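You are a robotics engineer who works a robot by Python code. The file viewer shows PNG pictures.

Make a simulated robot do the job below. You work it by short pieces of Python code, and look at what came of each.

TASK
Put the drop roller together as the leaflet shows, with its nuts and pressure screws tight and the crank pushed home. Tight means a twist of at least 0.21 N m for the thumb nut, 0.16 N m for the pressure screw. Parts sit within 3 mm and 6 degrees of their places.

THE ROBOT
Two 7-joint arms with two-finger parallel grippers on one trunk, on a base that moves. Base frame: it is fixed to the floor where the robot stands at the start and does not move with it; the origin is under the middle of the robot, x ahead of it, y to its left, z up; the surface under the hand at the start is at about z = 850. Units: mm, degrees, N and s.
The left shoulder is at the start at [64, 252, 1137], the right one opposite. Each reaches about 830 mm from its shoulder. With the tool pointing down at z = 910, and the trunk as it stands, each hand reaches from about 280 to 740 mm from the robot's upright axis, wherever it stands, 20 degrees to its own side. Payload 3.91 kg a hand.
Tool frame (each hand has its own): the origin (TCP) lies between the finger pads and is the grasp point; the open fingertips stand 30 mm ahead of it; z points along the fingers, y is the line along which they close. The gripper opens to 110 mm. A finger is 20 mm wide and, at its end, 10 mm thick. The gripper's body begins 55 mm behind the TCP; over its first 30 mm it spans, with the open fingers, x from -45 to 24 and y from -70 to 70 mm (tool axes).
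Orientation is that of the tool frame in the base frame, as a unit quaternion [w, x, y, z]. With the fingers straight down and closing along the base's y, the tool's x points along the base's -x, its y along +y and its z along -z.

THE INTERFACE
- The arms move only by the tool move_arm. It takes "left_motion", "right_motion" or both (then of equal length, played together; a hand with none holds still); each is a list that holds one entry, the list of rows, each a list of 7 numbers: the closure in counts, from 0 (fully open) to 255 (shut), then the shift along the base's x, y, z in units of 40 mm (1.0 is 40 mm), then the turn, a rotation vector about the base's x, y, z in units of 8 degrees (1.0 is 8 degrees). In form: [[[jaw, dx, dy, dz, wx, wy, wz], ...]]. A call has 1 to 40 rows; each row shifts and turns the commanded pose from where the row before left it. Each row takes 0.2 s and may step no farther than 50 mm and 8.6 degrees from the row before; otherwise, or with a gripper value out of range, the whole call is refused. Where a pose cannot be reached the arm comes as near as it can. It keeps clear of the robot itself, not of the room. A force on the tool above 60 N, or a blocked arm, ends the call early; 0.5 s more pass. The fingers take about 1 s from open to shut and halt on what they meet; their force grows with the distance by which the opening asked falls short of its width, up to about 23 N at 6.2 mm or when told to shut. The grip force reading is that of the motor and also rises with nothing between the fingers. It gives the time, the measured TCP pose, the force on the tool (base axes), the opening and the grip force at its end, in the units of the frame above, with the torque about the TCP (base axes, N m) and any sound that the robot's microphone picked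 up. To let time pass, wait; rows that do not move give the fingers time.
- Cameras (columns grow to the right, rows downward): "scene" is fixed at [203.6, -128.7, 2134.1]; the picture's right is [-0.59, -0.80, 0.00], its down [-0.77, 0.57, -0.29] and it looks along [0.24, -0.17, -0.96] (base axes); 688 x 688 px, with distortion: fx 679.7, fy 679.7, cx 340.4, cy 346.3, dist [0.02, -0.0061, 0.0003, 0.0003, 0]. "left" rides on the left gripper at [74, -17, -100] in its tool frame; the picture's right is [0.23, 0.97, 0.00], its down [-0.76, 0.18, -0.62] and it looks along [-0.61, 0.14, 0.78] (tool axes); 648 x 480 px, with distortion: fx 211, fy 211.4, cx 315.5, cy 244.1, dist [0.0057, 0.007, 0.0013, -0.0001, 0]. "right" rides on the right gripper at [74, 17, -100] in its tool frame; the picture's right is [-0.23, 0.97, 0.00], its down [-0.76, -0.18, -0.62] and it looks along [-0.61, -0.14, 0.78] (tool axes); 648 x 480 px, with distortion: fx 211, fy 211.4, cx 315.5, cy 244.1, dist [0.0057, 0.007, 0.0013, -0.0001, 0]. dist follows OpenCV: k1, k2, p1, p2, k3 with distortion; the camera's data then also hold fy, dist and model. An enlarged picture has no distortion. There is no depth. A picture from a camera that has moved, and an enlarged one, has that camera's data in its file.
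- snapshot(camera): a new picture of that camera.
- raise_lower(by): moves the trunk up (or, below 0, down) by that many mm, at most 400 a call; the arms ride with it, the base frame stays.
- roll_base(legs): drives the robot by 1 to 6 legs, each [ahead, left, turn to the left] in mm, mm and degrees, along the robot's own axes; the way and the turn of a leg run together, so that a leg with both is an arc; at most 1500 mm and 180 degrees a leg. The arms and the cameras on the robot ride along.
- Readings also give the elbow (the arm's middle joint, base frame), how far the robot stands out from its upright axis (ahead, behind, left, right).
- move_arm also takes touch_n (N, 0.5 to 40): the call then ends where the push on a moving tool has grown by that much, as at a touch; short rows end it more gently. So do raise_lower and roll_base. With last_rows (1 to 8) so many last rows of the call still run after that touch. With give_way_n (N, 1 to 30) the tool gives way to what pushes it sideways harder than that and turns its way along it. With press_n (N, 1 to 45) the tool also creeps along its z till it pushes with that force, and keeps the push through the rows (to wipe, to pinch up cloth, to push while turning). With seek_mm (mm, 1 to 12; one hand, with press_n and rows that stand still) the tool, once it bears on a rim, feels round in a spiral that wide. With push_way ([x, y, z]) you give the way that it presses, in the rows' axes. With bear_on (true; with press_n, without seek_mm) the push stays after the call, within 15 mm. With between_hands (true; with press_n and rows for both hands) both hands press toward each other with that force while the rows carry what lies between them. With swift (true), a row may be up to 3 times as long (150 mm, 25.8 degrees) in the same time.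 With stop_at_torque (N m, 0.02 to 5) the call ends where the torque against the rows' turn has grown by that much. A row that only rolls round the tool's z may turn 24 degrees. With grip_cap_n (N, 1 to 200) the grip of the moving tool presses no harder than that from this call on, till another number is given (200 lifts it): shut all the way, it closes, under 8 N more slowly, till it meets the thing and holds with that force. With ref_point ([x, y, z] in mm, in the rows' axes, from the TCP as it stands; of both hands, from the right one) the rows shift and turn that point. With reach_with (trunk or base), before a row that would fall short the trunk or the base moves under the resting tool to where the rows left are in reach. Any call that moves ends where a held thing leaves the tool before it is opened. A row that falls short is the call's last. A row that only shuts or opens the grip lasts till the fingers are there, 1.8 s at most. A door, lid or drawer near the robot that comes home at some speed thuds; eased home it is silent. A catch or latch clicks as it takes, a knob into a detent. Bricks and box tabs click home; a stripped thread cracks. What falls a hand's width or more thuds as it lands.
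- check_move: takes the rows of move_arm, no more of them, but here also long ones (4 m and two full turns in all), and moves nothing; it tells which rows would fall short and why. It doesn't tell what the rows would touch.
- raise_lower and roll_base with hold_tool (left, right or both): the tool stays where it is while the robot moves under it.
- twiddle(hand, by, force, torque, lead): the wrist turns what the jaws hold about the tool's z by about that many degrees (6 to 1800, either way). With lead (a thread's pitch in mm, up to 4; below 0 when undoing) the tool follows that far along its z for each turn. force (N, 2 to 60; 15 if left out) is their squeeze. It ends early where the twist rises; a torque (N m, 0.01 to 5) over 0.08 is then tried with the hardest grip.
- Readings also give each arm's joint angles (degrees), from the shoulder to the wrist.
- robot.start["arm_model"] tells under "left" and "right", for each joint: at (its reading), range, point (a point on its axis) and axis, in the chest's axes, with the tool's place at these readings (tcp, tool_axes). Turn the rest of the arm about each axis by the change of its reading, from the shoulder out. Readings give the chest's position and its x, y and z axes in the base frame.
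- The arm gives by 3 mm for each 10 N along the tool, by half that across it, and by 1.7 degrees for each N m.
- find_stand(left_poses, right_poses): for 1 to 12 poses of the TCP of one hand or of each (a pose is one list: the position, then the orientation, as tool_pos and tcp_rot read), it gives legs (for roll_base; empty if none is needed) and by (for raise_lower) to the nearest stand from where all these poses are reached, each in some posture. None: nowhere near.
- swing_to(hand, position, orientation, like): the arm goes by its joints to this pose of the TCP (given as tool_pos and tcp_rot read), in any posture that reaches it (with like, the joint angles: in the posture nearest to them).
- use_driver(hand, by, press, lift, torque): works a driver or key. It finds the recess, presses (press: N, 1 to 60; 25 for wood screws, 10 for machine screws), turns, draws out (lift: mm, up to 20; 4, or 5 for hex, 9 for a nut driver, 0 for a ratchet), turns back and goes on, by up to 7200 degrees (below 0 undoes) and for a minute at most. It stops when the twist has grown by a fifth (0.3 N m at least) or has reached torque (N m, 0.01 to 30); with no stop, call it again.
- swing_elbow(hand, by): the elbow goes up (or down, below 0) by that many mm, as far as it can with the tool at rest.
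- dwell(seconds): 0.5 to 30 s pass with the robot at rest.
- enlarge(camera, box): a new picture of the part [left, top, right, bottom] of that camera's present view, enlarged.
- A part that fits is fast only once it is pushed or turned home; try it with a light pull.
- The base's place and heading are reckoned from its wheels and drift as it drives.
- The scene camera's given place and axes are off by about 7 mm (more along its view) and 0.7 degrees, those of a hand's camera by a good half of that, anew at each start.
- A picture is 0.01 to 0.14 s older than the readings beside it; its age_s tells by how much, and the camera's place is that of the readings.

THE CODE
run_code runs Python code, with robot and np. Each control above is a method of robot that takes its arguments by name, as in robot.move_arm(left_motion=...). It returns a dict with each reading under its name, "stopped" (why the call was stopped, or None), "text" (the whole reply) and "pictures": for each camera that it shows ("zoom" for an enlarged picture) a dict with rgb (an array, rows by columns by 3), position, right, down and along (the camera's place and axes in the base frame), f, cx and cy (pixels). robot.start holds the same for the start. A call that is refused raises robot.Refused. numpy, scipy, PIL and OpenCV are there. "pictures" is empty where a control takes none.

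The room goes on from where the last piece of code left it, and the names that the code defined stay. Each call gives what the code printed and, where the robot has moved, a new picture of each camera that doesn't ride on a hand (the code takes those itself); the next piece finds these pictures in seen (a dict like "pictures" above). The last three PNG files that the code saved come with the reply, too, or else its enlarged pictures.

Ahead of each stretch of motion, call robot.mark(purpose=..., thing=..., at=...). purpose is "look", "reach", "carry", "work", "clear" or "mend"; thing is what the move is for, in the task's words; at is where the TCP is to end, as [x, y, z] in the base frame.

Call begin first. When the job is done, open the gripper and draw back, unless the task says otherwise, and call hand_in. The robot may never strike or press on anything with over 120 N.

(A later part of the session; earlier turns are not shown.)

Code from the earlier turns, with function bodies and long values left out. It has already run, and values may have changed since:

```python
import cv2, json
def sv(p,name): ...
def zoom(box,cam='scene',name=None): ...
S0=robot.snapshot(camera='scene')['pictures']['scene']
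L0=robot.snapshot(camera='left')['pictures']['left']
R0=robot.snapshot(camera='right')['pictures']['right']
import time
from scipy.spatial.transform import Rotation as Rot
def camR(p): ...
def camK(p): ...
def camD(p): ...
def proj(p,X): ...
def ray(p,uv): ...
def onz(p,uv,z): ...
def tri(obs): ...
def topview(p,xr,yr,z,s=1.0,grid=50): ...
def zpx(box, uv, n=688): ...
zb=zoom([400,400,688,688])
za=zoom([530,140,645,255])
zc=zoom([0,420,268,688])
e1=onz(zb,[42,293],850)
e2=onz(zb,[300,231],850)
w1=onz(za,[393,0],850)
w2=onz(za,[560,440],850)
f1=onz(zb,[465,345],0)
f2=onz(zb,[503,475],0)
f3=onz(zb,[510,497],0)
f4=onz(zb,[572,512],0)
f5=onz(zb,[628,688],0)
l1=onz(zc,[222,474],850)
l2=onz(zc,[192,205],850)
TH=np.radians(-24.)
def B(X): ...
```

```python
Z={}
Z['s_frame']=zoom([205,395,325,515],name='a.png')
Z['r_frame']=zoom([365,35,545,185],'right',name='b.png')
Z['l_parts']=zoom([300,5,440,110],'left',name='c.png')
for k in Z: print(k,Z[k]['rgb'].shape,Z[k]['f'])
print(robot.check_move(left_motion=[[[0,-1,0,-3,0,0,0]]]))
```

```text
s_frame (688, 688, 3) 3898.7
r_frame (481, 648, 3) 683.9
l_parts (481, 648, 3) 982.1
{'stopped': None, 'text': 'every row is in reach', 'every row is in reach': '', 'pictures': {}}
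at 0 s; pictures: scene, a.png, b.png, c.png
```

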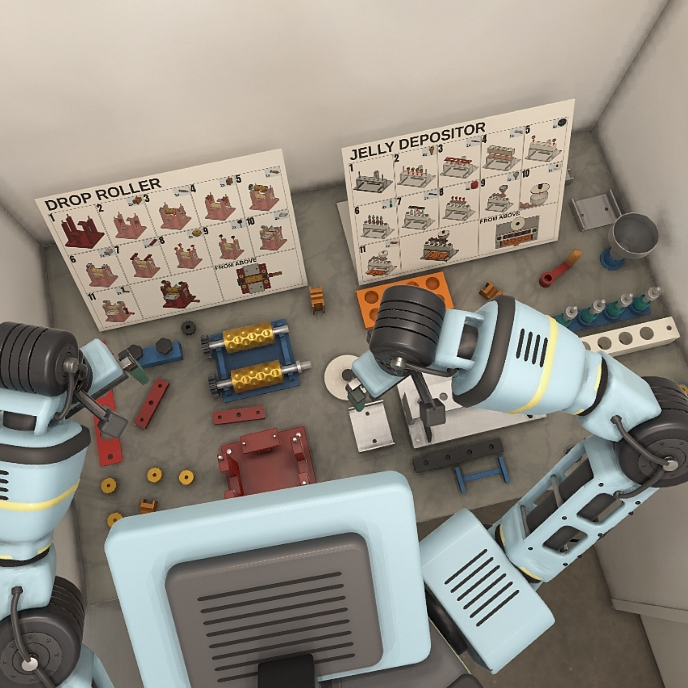

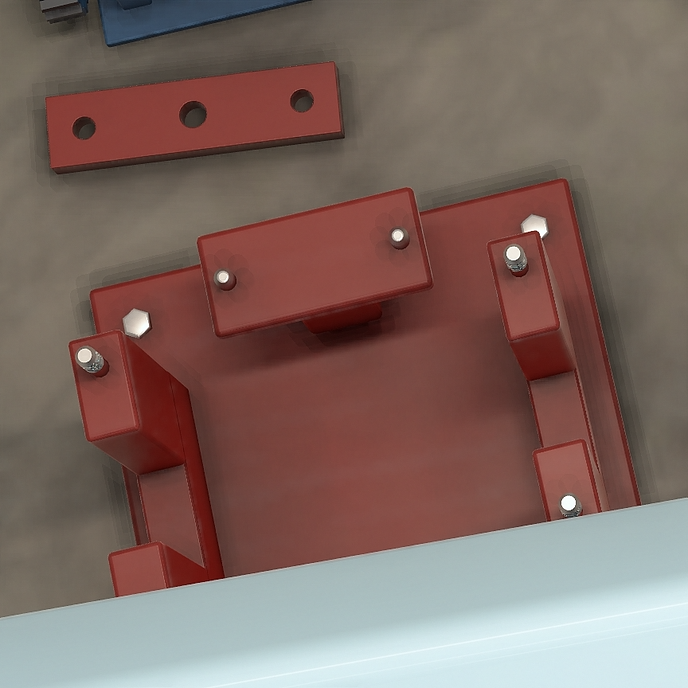

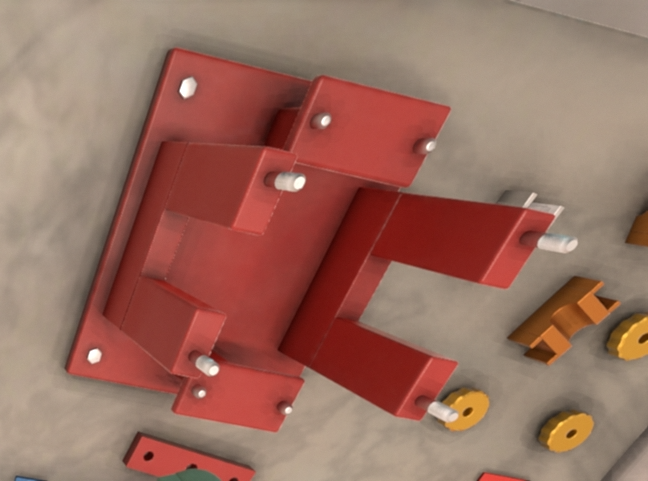

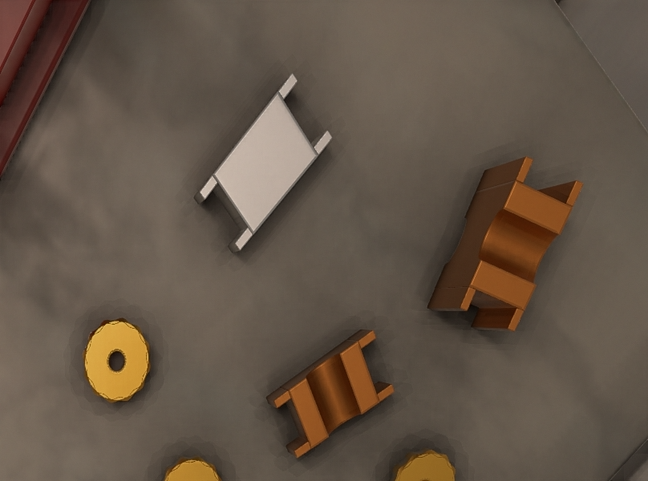

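```python
import os,glob
def hires(cam,box=None,k=4):
    base=robot.snapshot(camera=cam)['pictures'][cam]
    H,W=base['rgb'].shape[:2]
    if box is None: box=[0,0,W,H]
    tw,th=int(W/k),int(H/k)
    F=base['f']*k
    # undistorted extents
    cs=np.array([[box[0],box[1]],[box[2],box[1]],[box[0],box[3]],[box[2],box[3]]],float)
    n=cv2.undistortPoints(cs.reshape(-1,1,2),camK(base),camD(base)).reshape(-1,2)
    x0,y0=n.min(0); x1,y1=n.max(0)
    Wo,Ho=int((x1-x0)*F),int((y1-y0)*F); cx,cy=-x0*F,-y0*F
    out=np.zeros((Ho,Wo,3),np.uint8); best=np.full((Ho,Wo),-1.,np.float32)
    nx=max(1,int(np.ceil((box[2]-box[0]-8)/(tw-8)))); ny=max(1,int(np.ceil((box[3]-box[1]-8)/(th-8))))
    for ix in np.linspace(box[0],max(box[0],box[2]-tw),nx):
        for iy in np.linspace(box[1],max(box[1],box[3]-th),ny):
            a=int(min(ix,W-tw)); b=int(min(iy,H-th))
            z=zoom([a,b,a+tw,b+th],cam); h,w=z['rgb'].shape[:2]
            s=F/z['f']; M=np.array([[s,0,cx-s*z['cx']],[0,s,cy-s*z['cy']]])
            wt=np.minimum(np.minimum(np.arange(w),np.arange(w)[::-1])[None,:],np.minimum(np.arange(h),np.arange(h)[::-1])[:,None]).astype(np.float32)
            im=cv2.warpAffine(z['rgb'],M,(Wo,Ho),flags=cv2.INTER_CUBIC); ww=cv2.warpAffine(wt,M,(Wo,Ho),borderValue=-2)
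            m=ww>best; out[m]=im[m]; best[m]=ww[m]
    return dict(rgb=out,position=z['position'],right=z['right'],down=z['down'],along=z['along'],f=F,cx=cx,cy=cy,cam=cam)
t=time.time()
HS0=hires('scene',[60,150,688,560],5); HL0=hires('left',[0,0,480,260],5); HR0=hires('right',[0,0,648,300],5)
print(time.time()-t,HS0['rgb'].shape,HL0['rgb'].shape,HR0['rgb'].shape)
s,r=Z['s_frame'],Z['r_frame']
for n,a,b in [('studBL',(88,356),(452,415)),('studBR',(513,253),(212,369)),('studFR',(569,501),(298,182)),('pinBL',(222,277),(287,409)),('pinBR',(398,236),(199,393)),('boltBR',(534,226),(94,356)),('cornerBR',(568,180),(67,372)),('postBR_bl',(487,243),(205,378))]:
    X,e=tri([(s,a),(r,b)]); print(n,X,B(X),e)
sv(cv2.resize(HL0['rgb'],None,fx=.55,fy=.55,interpolation=cv2.INTER_AREA),'a.png');sv(cv2.resize(HR0['rgb'],None,fx=.5,fy=.5,interpolation=cv2.INTER_AREA),'b.png');sv(cv2.resize(HS0['rgb'],None,fx=.5,fy=.5,interpolation=cv2.INTER_AREA),'c.png')
```

```text
96.67944169044495 (2040, 3123, 3) (1262, 2331, 3) (1395, 3092, 3)
studBL [ 439.95  -62.19 1030.25] [ 427.21  122.13 1030.25] [0.02, 0.02]
studBR [ 392.2  -175.35 1031.24] [ 429.61   -0.67 1031.24] [0.08, 0.08]
studFR [ 326.68 -147.77 1032.45] [ 358.54   -2.12 1032.45] [0.42, 0.42]
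pinBL [ 450.87 -103.5   958.67] [453.99  88.84 958.67] [0.2, 0.2]
pinBR [ 429.65 -153.48  959.17] [454.93  34.54 959.17] [0.12, 0.12]
boltBR [ 421.24 -192.27  878.36] [463.03  -4.32 878.36] [0.33, 0.33]
cornerBR [ 427.26 -210.03  877.86] [475.75 -18.09 877.86] [0.06, 0.06]
postBR_bl [ 401.91 -171.7  1014.11] [ 437.      6.61 1014.11] [0.13, 0.13]
at 0 s; pictures: a.png, b.png, c.png
```

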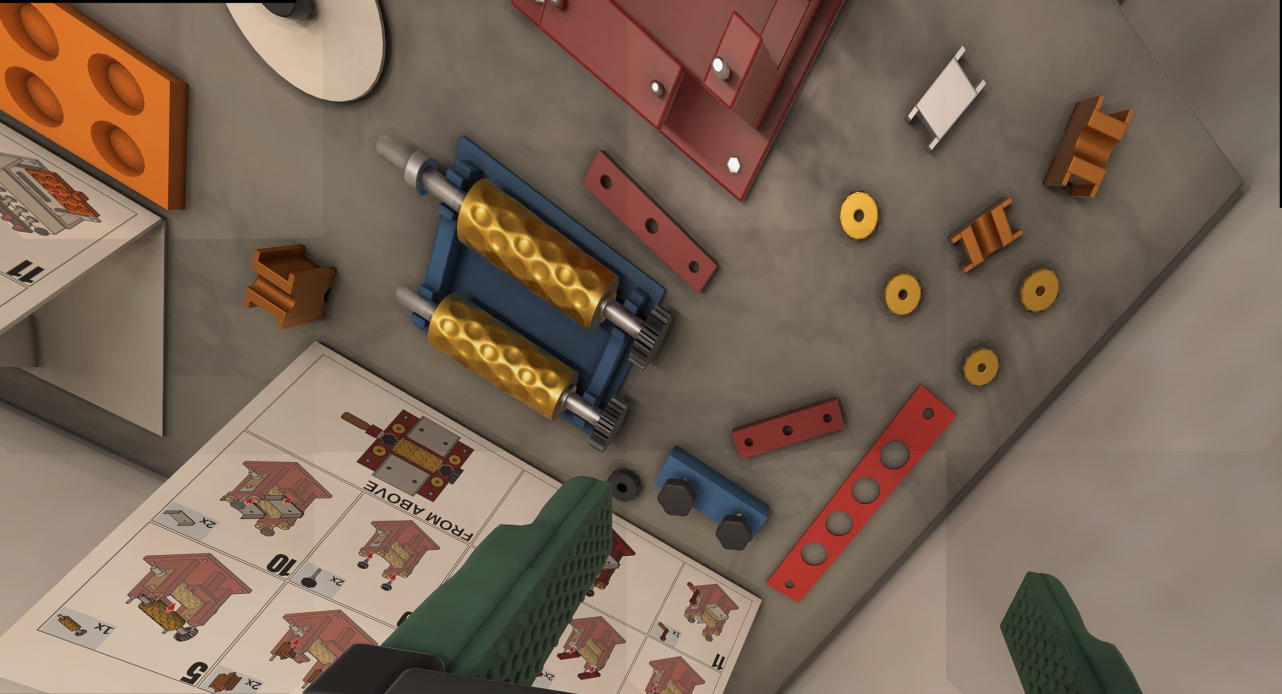

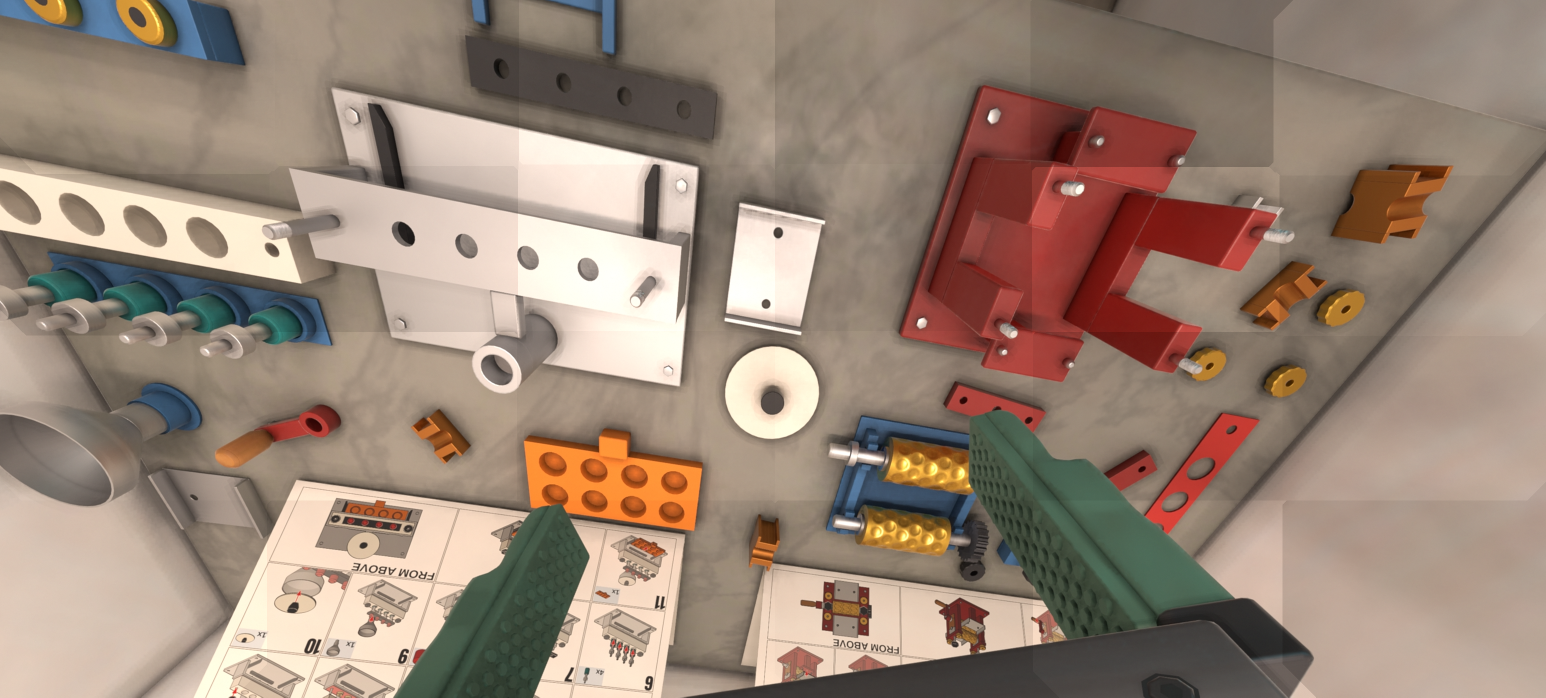

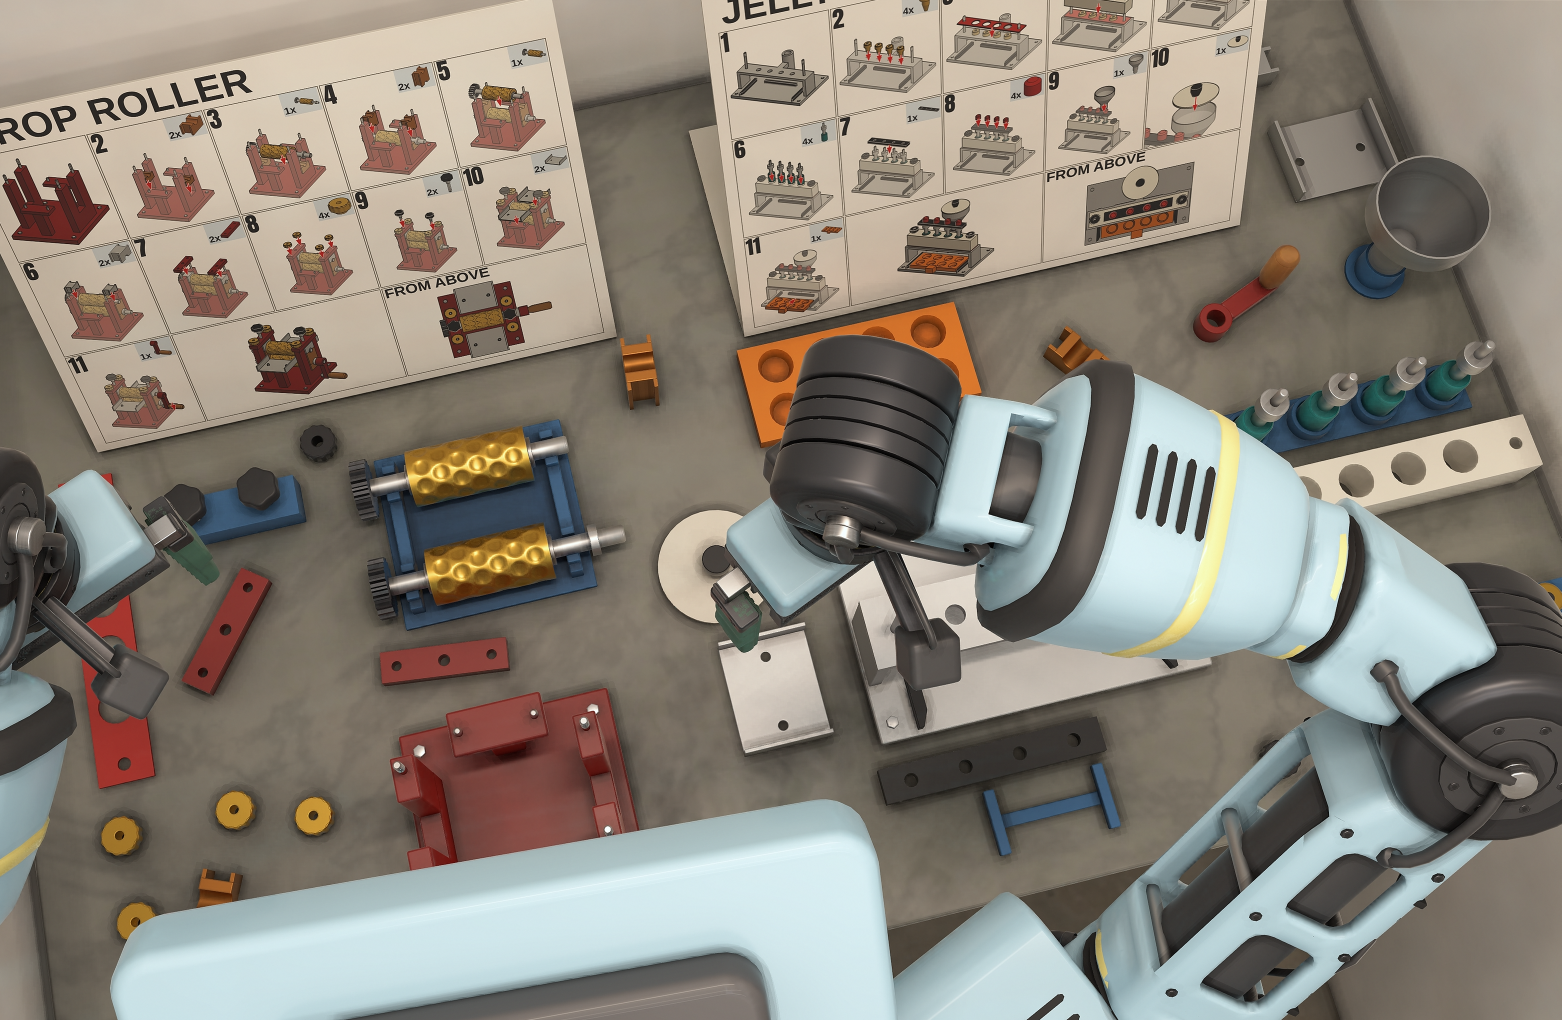

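```python
from scipy.optimize import least_squares
HS0['st']=0;HL0['st']=0;HR0['st']=0
OBS=[]  # (name, pic, uv, sigma_px)
def add(pic,sc,d,sig=1.5,off=(0,0)):
    for n,uv in d.items(): OBS.append((n,pic,(np.array(uv,float)+.5)/sc-.5+np.array(off),sig/sc))
add(HS0,.5,dict(nut1=(313,815),nut2=(234,809),nut3=(119,834),nut4=(135,921),b1r=(491,654),b1m=(444,660),b1l=(396,666),b2f=(250,587),b2m=(225,629),b2n=(203,672),strip=(124,764),bnut=(317,440),boltBL=(419,751),studBL=(398,766),pinBL=(457,732),tAf=(765,657),tAn=(783,725),bb1=(911,779),bb4=(1074,740),jbolt=(892,722),m1=(761,446),m2=(738,350),m3=(955,303),lf1=(616,337),lf2=(99,451),jl1=(744,335),jl2=(1240,225),hub=(1213,322),tB1=(1299,161)),1)
add(HL0,.55,dict(nut1=(858,215),nut2=(903,294),nut3=(981,367),nut4=(1040,290),b1r=(605,181),b1m=(651,225),b1l=(694,266),b2f=(748,442),b2m=(787,430),b2n=(828,418),strip=(928,413),bnut=(622,487),boltBL=(734,164),studBL=(718,65),pinBL=(657,87),m1=(188,84),m2=(185,208),lf1=(316,342),lf2=(761,600),jl1=(164,220)),1)
add(HR0,.5,dict(nut2=(1209,364),nut3=(1288,383),nut4=(1343,309),b1r=(963,400),b1l=(1029,421),b2n=(1142,463),strip=(1232,429),bnut=(972,573),studBL=(1196,370),pinBL=(1071,365),tAf=(766,304),tAn=(778,232),bb1=(684,109),bb4=(501,68),jbolt=(681,185),m1=(702,463),m2=(695,530),m3=(527,508),lf1=(773,565),jl1=(684,533),jl2=(297,481),hub=(321,420),tB1=(194,497)),1)
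for k,c in (('s_frame','scene'),('r_frame','right'),('l_parts','left')): Z[k]['cam']=c; Z[k]['st']=0
add(Z['s_frame'],1,dict(studBR=(513,253),studFR=(569,501),pinBR=(398,236),boltBR=(534,226)),1.5)
add(Z['r_frame'],1,dict(studBR=(212,369),studFR=(298,182),pinBR=(199,393),boltBR=(94,356)),1)
CAL={c:np.zeros(6) for c in('scene','left','right')}; STN={0:np.zeros(3)}
def fix(p,cal=None,stn=None):
    """picture with corrected pose, in world (=start base) frame"""
    d=(cal or CAL)[p['cam']]; R=camR(p).T; U,_,Vt=np.linalg.svd(R); R=U@Vt
    pos=p['position']+R@d[:3]; R=R@Rot.from_rotvec(np.radians(d[3:])).as_matrix()
    if p['cam']!='scene':
        s=(stn or STN).get(p['st'],np.zeros(3)); Q=Rot.from_euler('z',s[2],degrees=True).as_matrix()
        pos=Q@pos+np.r_[s[:2],0]; R=Q@R
    q=dict(p); q.update(position=pos,right=R[:,0],down=R[:,1],along=R[:,2]); return q
PTS={}
def BA(extra=None,verbose=True):
    from collections import Counter
    cnt=Counter(o[0] for o in OBS); names=[n for n in cnt if cnt[n]>1]; obs=[o for o in OBS if cnt[o[0]]>1]
    for n in names:
        if n not in PTS: PTS[n]=tri([(fix(o[1]),o[2]) for o in obs if o[0]==n])[0]
    sts=sorted({o[1]['st'] for o in obs if o[1]['cam']!='scene'}-{0}); cams=['scene','left','right']
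    pics={}
    for o in obs: pics.setdefault(id(o[1]),(o[1],[]))[1].append(o)
    x0=np.r_[np.concatenate([CAL[c] for c in cams]),np.concatenate([STN.get(s,np.zeros(3)) for s in sts]+[np.zeros(0)]),np.concatenate([PTS[n] for n in names])]
    def unp(x):
        cal={c:x[6*i:6*i+6] for i,c in enumerate(cams)}; stn={0:np.zeros(3)}; stn.update({s:x[18+3*i:21+3*i] for i,s in enumerate(sts)})
        o=18+3*len(sts); return cal,stn,{n:x[o+3*i:o+3*i+3] for i,n in enumerate(names)}
    def res(x,lab=None):
        cal,stn,P=unp(x); r=[]
        for p,os_ in pics.values():
            e=(proj(fix(p,cal,stn),[P[o[0]] for o in os_])-np.array([o[2] for o in os_]))/np.array([o[3] for o in os_])[:,None]; r.append(e.ravel())
            if lab is not None: lab+= [(o[0],p['cam'],p.get('id'),ee) for o,ee in zip(os_,e)]
        r.append(cal['scene']/np.array([4,4,7,.5,.5,.5]))
        for c in('left','right'): r.append(cal[c]/np.array([2.5,2.5,2.5,.3,.3,.3]))
        for s in sts: r.append(stn[s]/np.array([15,15,1.5]))
        if extra: r.append(np.array(extra(P,cal,stn),float))
        return np.concatenate(r)
    s=least_squares(res,x0,loss='soft_l1',f_scale=2.); cal,stn,P=unp(s.x); CAL.update(cal); STN.update(stn); PTS.update(P)
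    lab=[]; r=res(s.x,lab); sd=np.sqrt(np.diag(np.linalg.pinv(s.jac.T@s.jac)))
    if verbose:
        print('rms',np.sqrt(np.mean(r**2)))
        for i,c in enumerate(cams): print(c,CAL[c],'+-',sd[6*i:6*i+6])
        print({k:v.round(2).tolist() for k,v in STN.items()})
        for l in lab:
            if np.linalg.norm(l[3])>2.5: print('  out',l)
BA()
for n,X in PTS.items(): print(n,X,B(X))
```

```text
rms 2.718399227480227
scene [-1.3  -1.09  8.19 -0.04  0.12  0.16] +- [3.26 3.08 6.93 0.18 0.19 0.2 ]
left [ 3.22  2.92 -6.19 -0.04 -0.02 -0.07] +- [2.52 2.46 3.41 0.23 0.21 0.2 ]
right [-2.78 -1.92  4.97  0.06 -0.34 -0.05] +- [2.56 2.18 3.1  0.2  0.24 0.21]
{0: [0.0, 0.0, 0.0]}
  out ('lf1', 'scene', None, array([-3.93,  0.16]))
  out ('tB1', 'scene', None, array([4.01, 2.07]))
  out ('m2', 'left', None, array([-1.36,  3.62]))
  out ('b2n', 'right', None, array([-0.92,  4.77]))
  out ('m2', 'right', None, array([-1.72, -4.19]))
  out ('lf1', 'right', None, array([-3.55, -0.36]))
  out ('tB1', 'right', None, array([ 1.62, 33.94]))
nut1 [483.37  14.69 863.35] [435.61 210.03 863.35]
nut2 [521.81  59.82 860.35] [452.37 266.89 860.35]
nut3 [556.67 136.72 860.24] [452.94 351.32 860.24]
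nut4 [496.69 159.74 858.95] [388.77 347.95 858.95]
b1r [ 504.84 -158.61  859.95] [525.71  60.44 859.95]
b1m [ 522.39 -127.12  860.2 ] [528.93  96.35 860.2 ]
b1l [540.22 -95.53 860.23] [532.37 132.45 860.23]
b2f [661.05 -39.23 852.71] [619.86 233.03 852.71]
b2m [639.86  -7.39 864.32] [587.55 253.51 864.32]
b2n [624.11  25.18 855.25] [559.91 276.85 855.25]
strip [602.62 109.45 848.86] [506.01 345.09 848.86]
bnut [ 727.05 -145.9   859.68] [723.54 162.43 859.68]
boltBL [475.94 -73.61 862.64] [464.73 126.34 862.64]
studBL [ 444.    -63.82 1017.75] [ 431.57  122.28 1017.75]
pinBL [ 453.78 -105.81  947.36] [457.58  87.91 947.36]
tAf [ 380.64 -324.59  850.93] [ 479.75 -141.7   850.93]
tAn [ 330.86 -303.71  850.88] [ 425.78 -142.88  850.88]
bb1 [ 241.59 -353.8   861.03] [ 364.61 -224.95  861.03]
bb4 [ 191.47 -471.2   855.17] [ 366.57 -352.59  855.17]
jbolt [ 283.15 -370.04  856.34] [ 409.18 -222.88  856.34]
m1 [ 517.12 -424.86  849.11] [ 645.22 -177.8   849.11]
m2 [ 592.54 -458.11  848.19] [ 727.65 -177.5   848.19]
m3 [ 513.43 -615.78  876.22] [ 719.5  -353.71  876.22]
lf1 [ 658.58 -382.28  861.03] [757.13 -81.36 861.03]
lf2 [824.8   -2.68 853.25] [754.58 333.03 853.25]
jl1 [ 600.09 -471.22  850.88] [ 739.87 -186.4   850.88]
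jl2 [ 433.72 -854.23  856.5 ] [ 743.66 -603.97  856.5 ]
hub [ 381.99 -779.59  855.91] [ 666.06 -556.83  855.91]
tB1 [ 423.7  -866.77  963.23] [ 739.62 -619.5   963.23]
studBR [ 395.07 -177.84 1018.81] [ 433.25   -1.77 1018.81]
studFR [ 328.77 -149.85 1020.72] [ 361.29   -3.17 1020.72]
pinBR [ 432.93 -156.09  945.38] [458.99  33.49 945.38]
boltBR [ 424.96 -195.33  860.54] [467.67  -5.6  860.54]
at 0 s; pictures: none, as the robot has not moved
```

```python
OBS[:]=[o for o in OBS if o[0] not in('tB1','m2','lf1') and not(o[0]=='b2n' and o[1]['cam']=='right')]
BA()
def crop(p,c,half,out=None,sc=None):
    """sub-picture around pixel c (keeps camera data)"""
    hx,hy=(half,half) if np.isscalar(half) else half
    sc=sc or 1.; M=np.array([[sc,0,-sc*(c[0]-hx)],[0,sc,-sc*(c[1]-hy)]])
    q=dict(p); q['rgb']=cv2.warpAffine(p['rgb'],M,(int(2*hx*sc),int(2*hy*sc)),flags=cv2.INTER_CUBIC)
    q['f']=p['f']*sc; q['cx']=sc*(p['cx']-(c[0]-hx)); q['cy']=sc*(p['cy']-(c[1]-hy))
    if out: sv(q,out)
    return q
def tile(ims,cols):
    h=max(i.shape[0] for i in ims); w=max(i.shape[1] for i in ims); rows=int(np.ceil(len(ims)/cols)); o=np.zeros((rows*h,cols*w,3),np.uint8)
    for k,i in enumerate(ims): o[(k//cols)*h:(k//cols)*h+i.shape[0],(k%cols)*w:(k%cols)*w+i.shape[1]]=i
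    return o
ims=[crop(HS0,(1200,1080),80,sc=3)['rgb'],crop(HL0,(740,290),80,sc=3)['rgb'],crop(HR0,(1700,905),80,sc=3)['rgb'],crop(HS0,(2490,590),120,sc=2)['rgb'],crop(HR0,(560,870),140,sc=1.7)['rgb'],crop(HL0,(1290,910),120,sc=2)['rgb']]
sv(tile(ims,3),'a.png')
def zs(box,cam='scene'):
    p=zoom(box,cam); p['cam']=cam; p['st']=ST; return p
ST=0
ims=[zs(b)['rgb'] for b in ([104,268,144,308],[165,278,205,318],[130,192,155,217],[225,172,255,202])]
sv(tile(ims,2),'b.png')
```

```text
rms 0.4876689899258869
scene [-2.75 -1.    4.73  0.    0.18  0.1 ] +- [3.4  3.06 6.24 0.18 0.19 0.2 ]
left [ 2.25  1.88 -5.56 -0.2   0.13  0.01] +- [2.3  2.26 3.18 0.24 0.22 0.2 ]
right [-2.38 -1.64  4.45  0.07 -0.41 -0.07] +- [2.44 2.1  2.88 0.2  0.24 0.21]
{0: [0.0, 0.0, 0.0]}
Traceback (most recent call last):
  File "code12", line 16, in <module>
    ims=[crop(HS0,(1200,1080),80,sc=3)['rgb'],crop(HL0,(740,290),80,sc=3)['rgb'],crop(HR0,(1700,905),80,sc=3)['rgb'],crop(HS0,(2490,590),120,sc=2)['rgb'],crop(HR0,(560,870),140,sc=1.7)['rgb'],crop(HL0,(1290,910),120,sc=2)['rgb']]
         ~~~~^^^^^^^^^^^^^^^^^^^^^^^^^
  File "code12", line 8, in crop
    q=dict(p); q['rgb']=cv2.warpAffine(p['rgb'],M,(int(2*hx*sc),int(2*hy*sc)),flags=cv2.INTER_CUBIC)
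                        ~~~~~~~~~~~~~~^^^^^^^^^^^^^^^^^^^^^^^^^^^^^^^^^^^^^^^^^^^^^^^^^^^^^^^^^^^^^^
cv2.error: OpenCV(4.12.0) /io/opencv/modules/imgproc/src/imgwarp.cpp:2729: error: (-215:Assertion failed) (M0.type() == CV_32F || M0.type() == CV_64F) && M0.rows == 2 && M0.cols == 3 in function 'warpAffine'
at 0 s; pictures: none, as the robot has not moved
```

```python
def crop(p,c,half,out=None,sc=None):
    hx,hy=(half,half) if np.isscalar(half) else half
    sc=float(sc or 1.); M=np.array([[sc,0,-sc*(c[0]-hx)],[0,sc,-sc*(c[1]-hy)]],float)
    q=dict(p); q['rgb']=cv2.warpAffine(p['rgb'],M,(int(2*hx*sc),int(2*hy*sc)),flags=cv2.INTER_CUBIC)
    q['f']=p['f']*sc; q['cx']=sc*(p['cx']-(c[0]-hx)); q['cy']=sc*(p['cy']-(c[1]-hy))
    if 'fy' in p: q['fy']=p['fy']*sc
    if out: sv(q,out)
    return q
ims=[crop(HS0,(1200,1080),80,sc=3)['rgb'],crop(HL0,(740,290),80,sc=3)['rgb'],crop(HR0,(1700,905),80,sc=3)['rgb'],crop(HS0,(2490,590),120,sc=2)['rgb'],crop(HR0,(560,870),140,sc=1.7)['rgb'],crop(HL0,(1290,910),120,sc=2)['rgb']]
sv(tile(ims,3),'a.png')
def zs(box,cam='scene'):
    p=zoom(box,cam); p['cam']=cam; p['st']=ST; return p
ST=0
ims=[zs(b)['rgb'] for b in ([104,268,144,308],[165,278,205,318],[130,192,155,217],[225,172,255,202])]
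sv(tile(ims,2),'b.png')
```

```text
at 0 s; pictures: a.png, b.png
```

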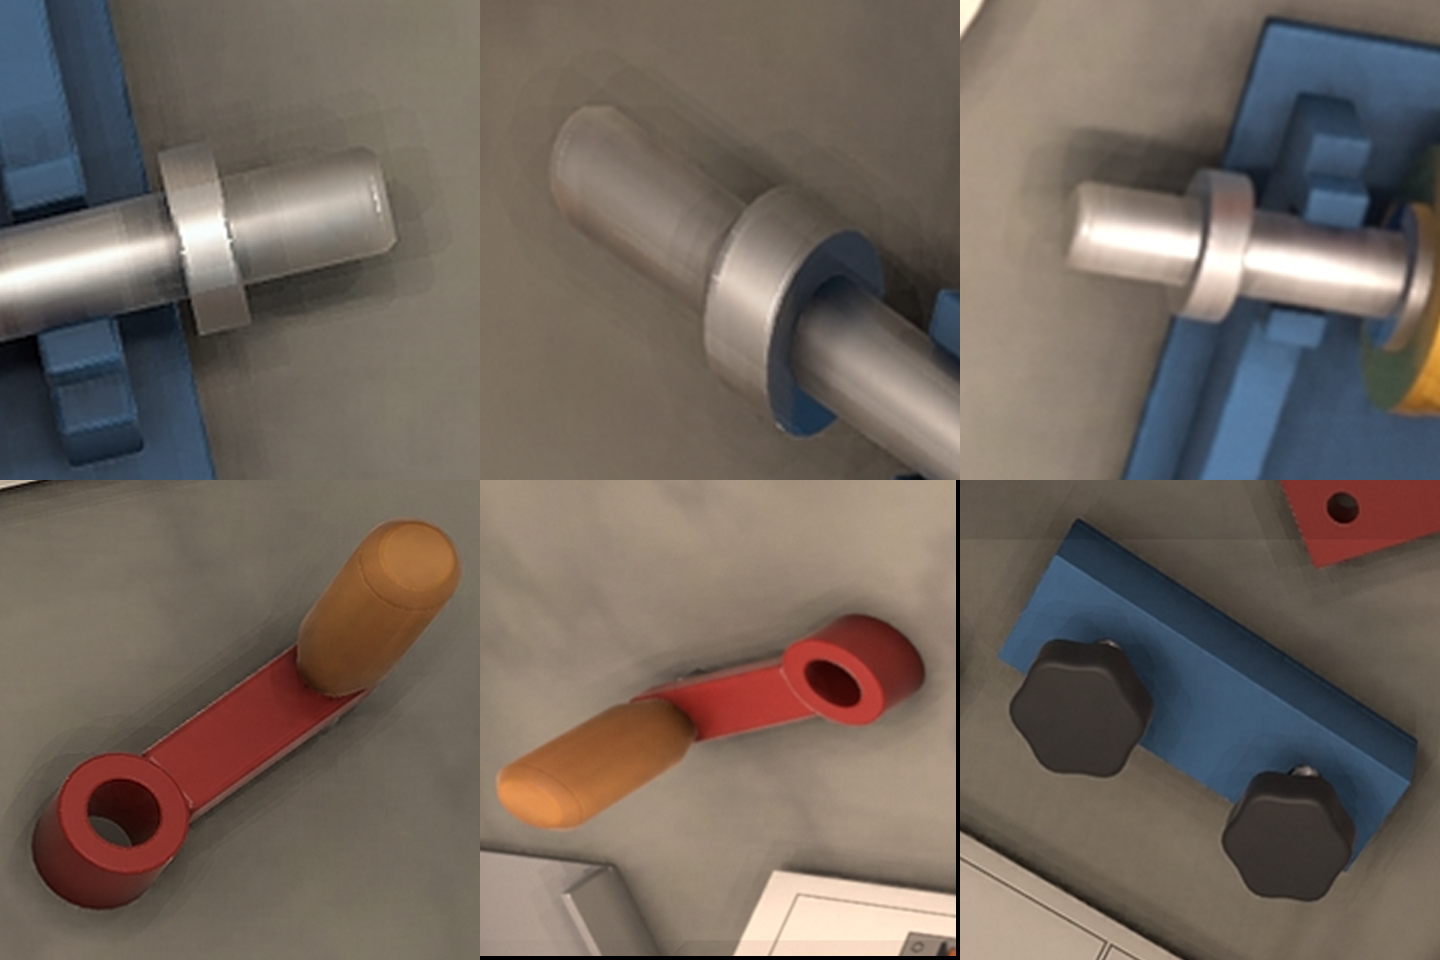

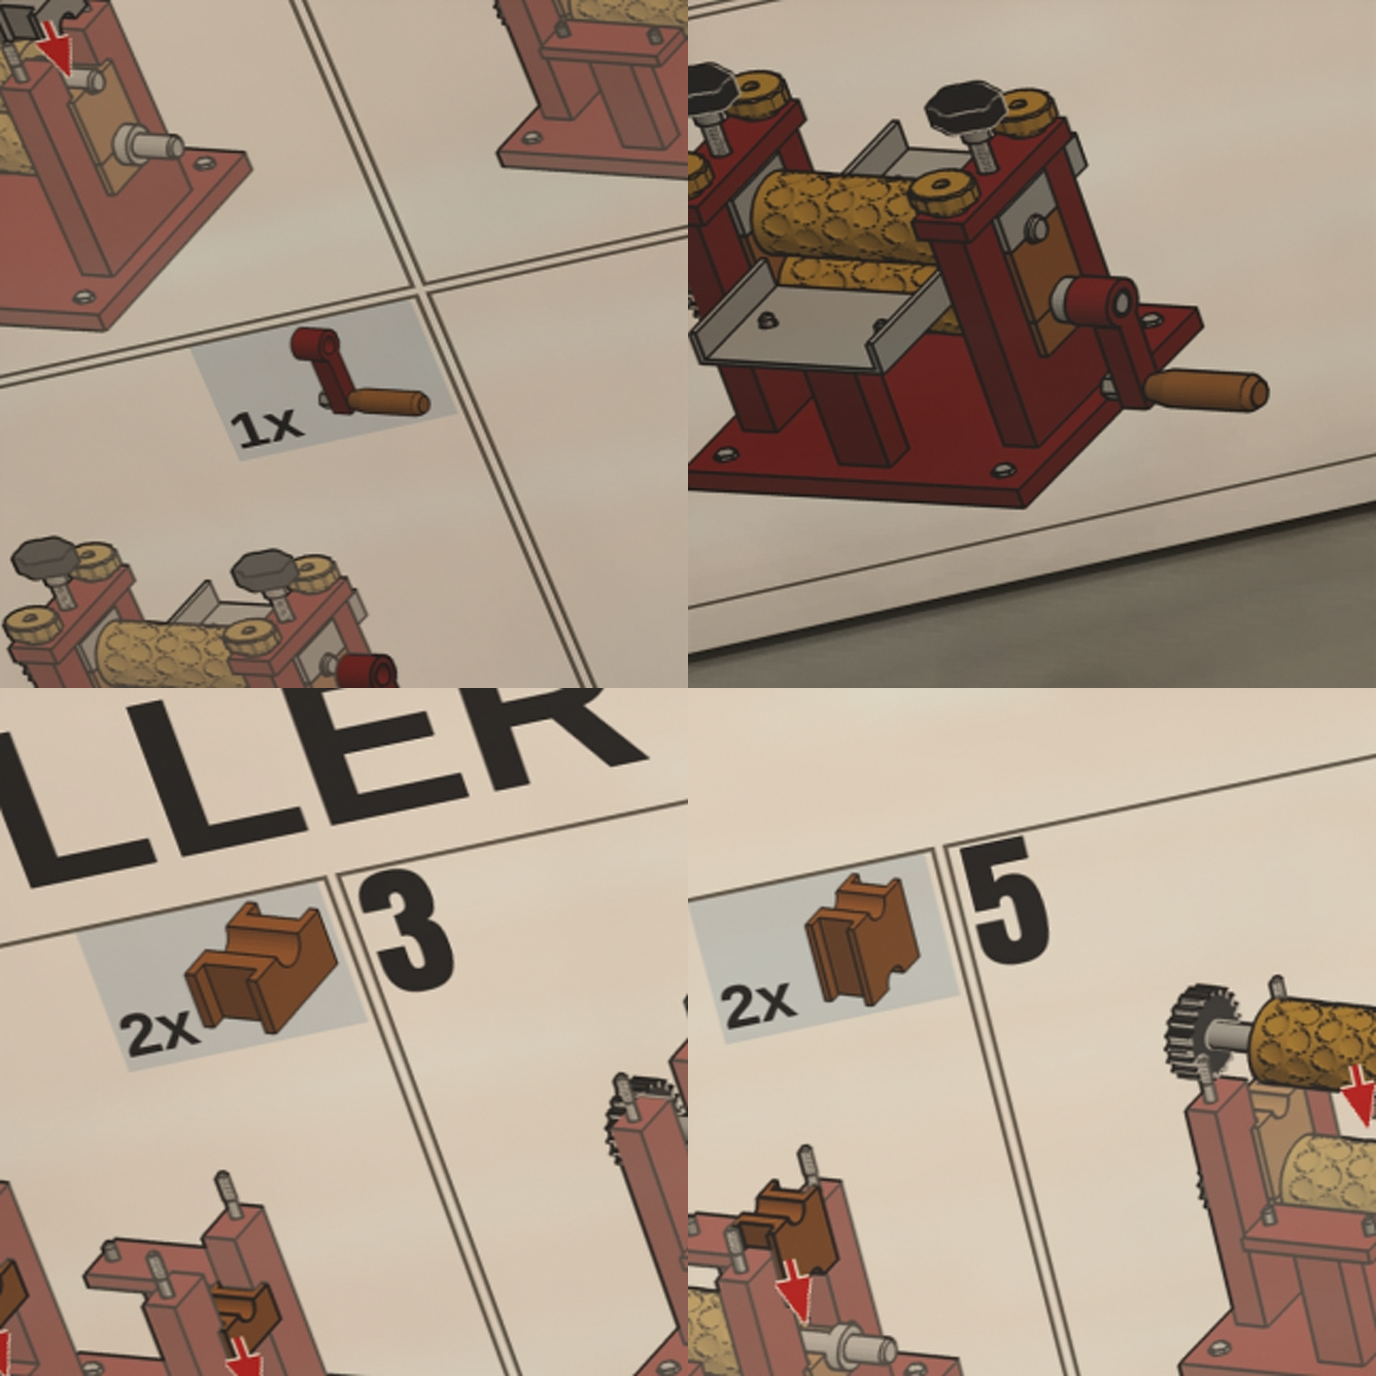

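```python
d=PTS['studBL']-PTS['studBR']; print(np.degrees(np.arctan2(d[1],d[0]))-90)
d=PTS['boltBL']-PTS['boltBR']; print(np.degrees(np.arctan2(d[1],d[0]))-90)
d=PTS['studBR']-PTS['studFR']; print(np.degrees(np.arctan2(d[1],d[0])))
TH=np.radians(-23.1)
def W(X):
    X=np.array(X,float); c,s=np.cos(TH),np.sin(TH); o=X.copy(); o[...,0]=c*X[...,0]-s*X[...,1]; o[...,1]=s*X[...,0]+c*X[...,1]; return o
def bp(p):
    """corrected picture in bench axes"""
    q=fix(p)
    for k in('position','right','down','along'): q[k]=B(q[k])
    return q
def onp(q,uv,ax,val):
    d=ray(q,uv); t=(val-q['position'][ax])/d[:,ax]; X=q['position']+d*t[:,None]; return X[0] if len(X)==1 else X
for n,X in PTS.items(): print(n,B(X),end='; ')
r=bp(Z['r_frame']); s=bp(Z['s_frame'])
print()
for n,a,b in [('farL post inner/slot top',(143,434),(431,355)),('farL post inner back top',(121,330),(394,413)),('farL post outer slot top',(88,442),(459,362)),('farL slot bottom inner',(185,463),(336,318)),('nearL post inner slot top',(161,542),(483,283)),('farR post inner slot top',(508,338),(226,314)),('farR post outer slot top',(559,328),(196,307)),('shelf far L back',(198,238),(277,431)),('shelf far R back',(414,188),(173,411)),('shelf L inner',(216,337),(303,378))]:
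    print(n,*tri([(s,a),(r,b)]))
sv(topview(bp(HS0),(480,780),(-130,320),885,3,50),'a.png')
sv(topview(bp(HL0),(270,500),(150,420),865,4,50),'b.png')
sv(topview(bp(HS0),(560,980),(-800,-380),865,2.5,50),'c.png')
```

```text
-23.313387516271405
-22.900296236730725
-22.836886506556056
nut1 [439.31 204.27 860.27]; nut2 [456.85 260.87 858.76]; nut3 [458.72 345.54 858.53]; nut4 [394.32 343.15 857.27]; b1r [527.38  52.9  857.42]; b1m [531.36  88.7  856.67]; b1l [535.07 124.95 858.2 ]; b2f [624.94 224.68 848.99]; b2m [592.68 245.68 860.98]; b2n [568.49 271.54 841.97]; strip [511.87 338.51 847.06]; bnut [727.54 152.09 857.27]; boltBL [467.3  119.8  859.38]; studBL [ 433.74  116.11 1017.23]; pinBL [459.31  81.45 946.07]; tAf [ 477.64 -149.54  850.95]; tAn [ 423.33 -149.83  852.56]; bb1 [ 360.88 -230.7   864.17]; bb4 [ 360.9  -359.    855.47]; jbolt [ 405.04 -228.91  862.81]; m1 [ 644.45 -188.67  844.08]; m2 [ 724.77 -188.9   848.19]; m3 [ 716.25 -366.69  873.33]; lf1 [755.76 -93.25 861.03]; lf2 [761.39 322.84 850.74]; jl1 [ 739.69 -198.92  845.66]; jl2 [ 736.12 -618.29  854.96]; hub [ 658.91 -569.82  854.06]; tB1 [ 729.8  -631.04  963.23]; studBR [ 433.28   -8.31 1018.55]; studFR [ 361.11   -8.64 1020.65]; pinBR [459.68  26.57 944.8 ]; boltBR [467.76 -12.9  859.99]; 
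farL post inner/slot top [412.35 107.54 992.68] [0.66, 0.66]
farL post inner back top [442.32 108.17 991.84] [0.48, 0.48]
farL post outer slot top [413.34 123.34 992.78] [0.2, 0.2]
farL slot bottom inner [413.74 107.91 902.59] [0.34, 0.34]
nearL post inner slot top [380.26 107.86 996.13] [0.33, 0.33]
farR post inner slot top [413.61  -0.95 993.27] [0.33, 0.33]
farR post outer slot top [413.25 -15.97 992.21] [0.21, 0.21]
shelf far L back [474.3   86.79 937.95] [0.28, 0.28]
shelf far R back [473.8   19.06 938.69] [0.27, 0.27]
shelf L inner [443.85  87.63 934.47] [0.24, 0.24]
at 0 s; pictures: a.png, b.png, c.png
```

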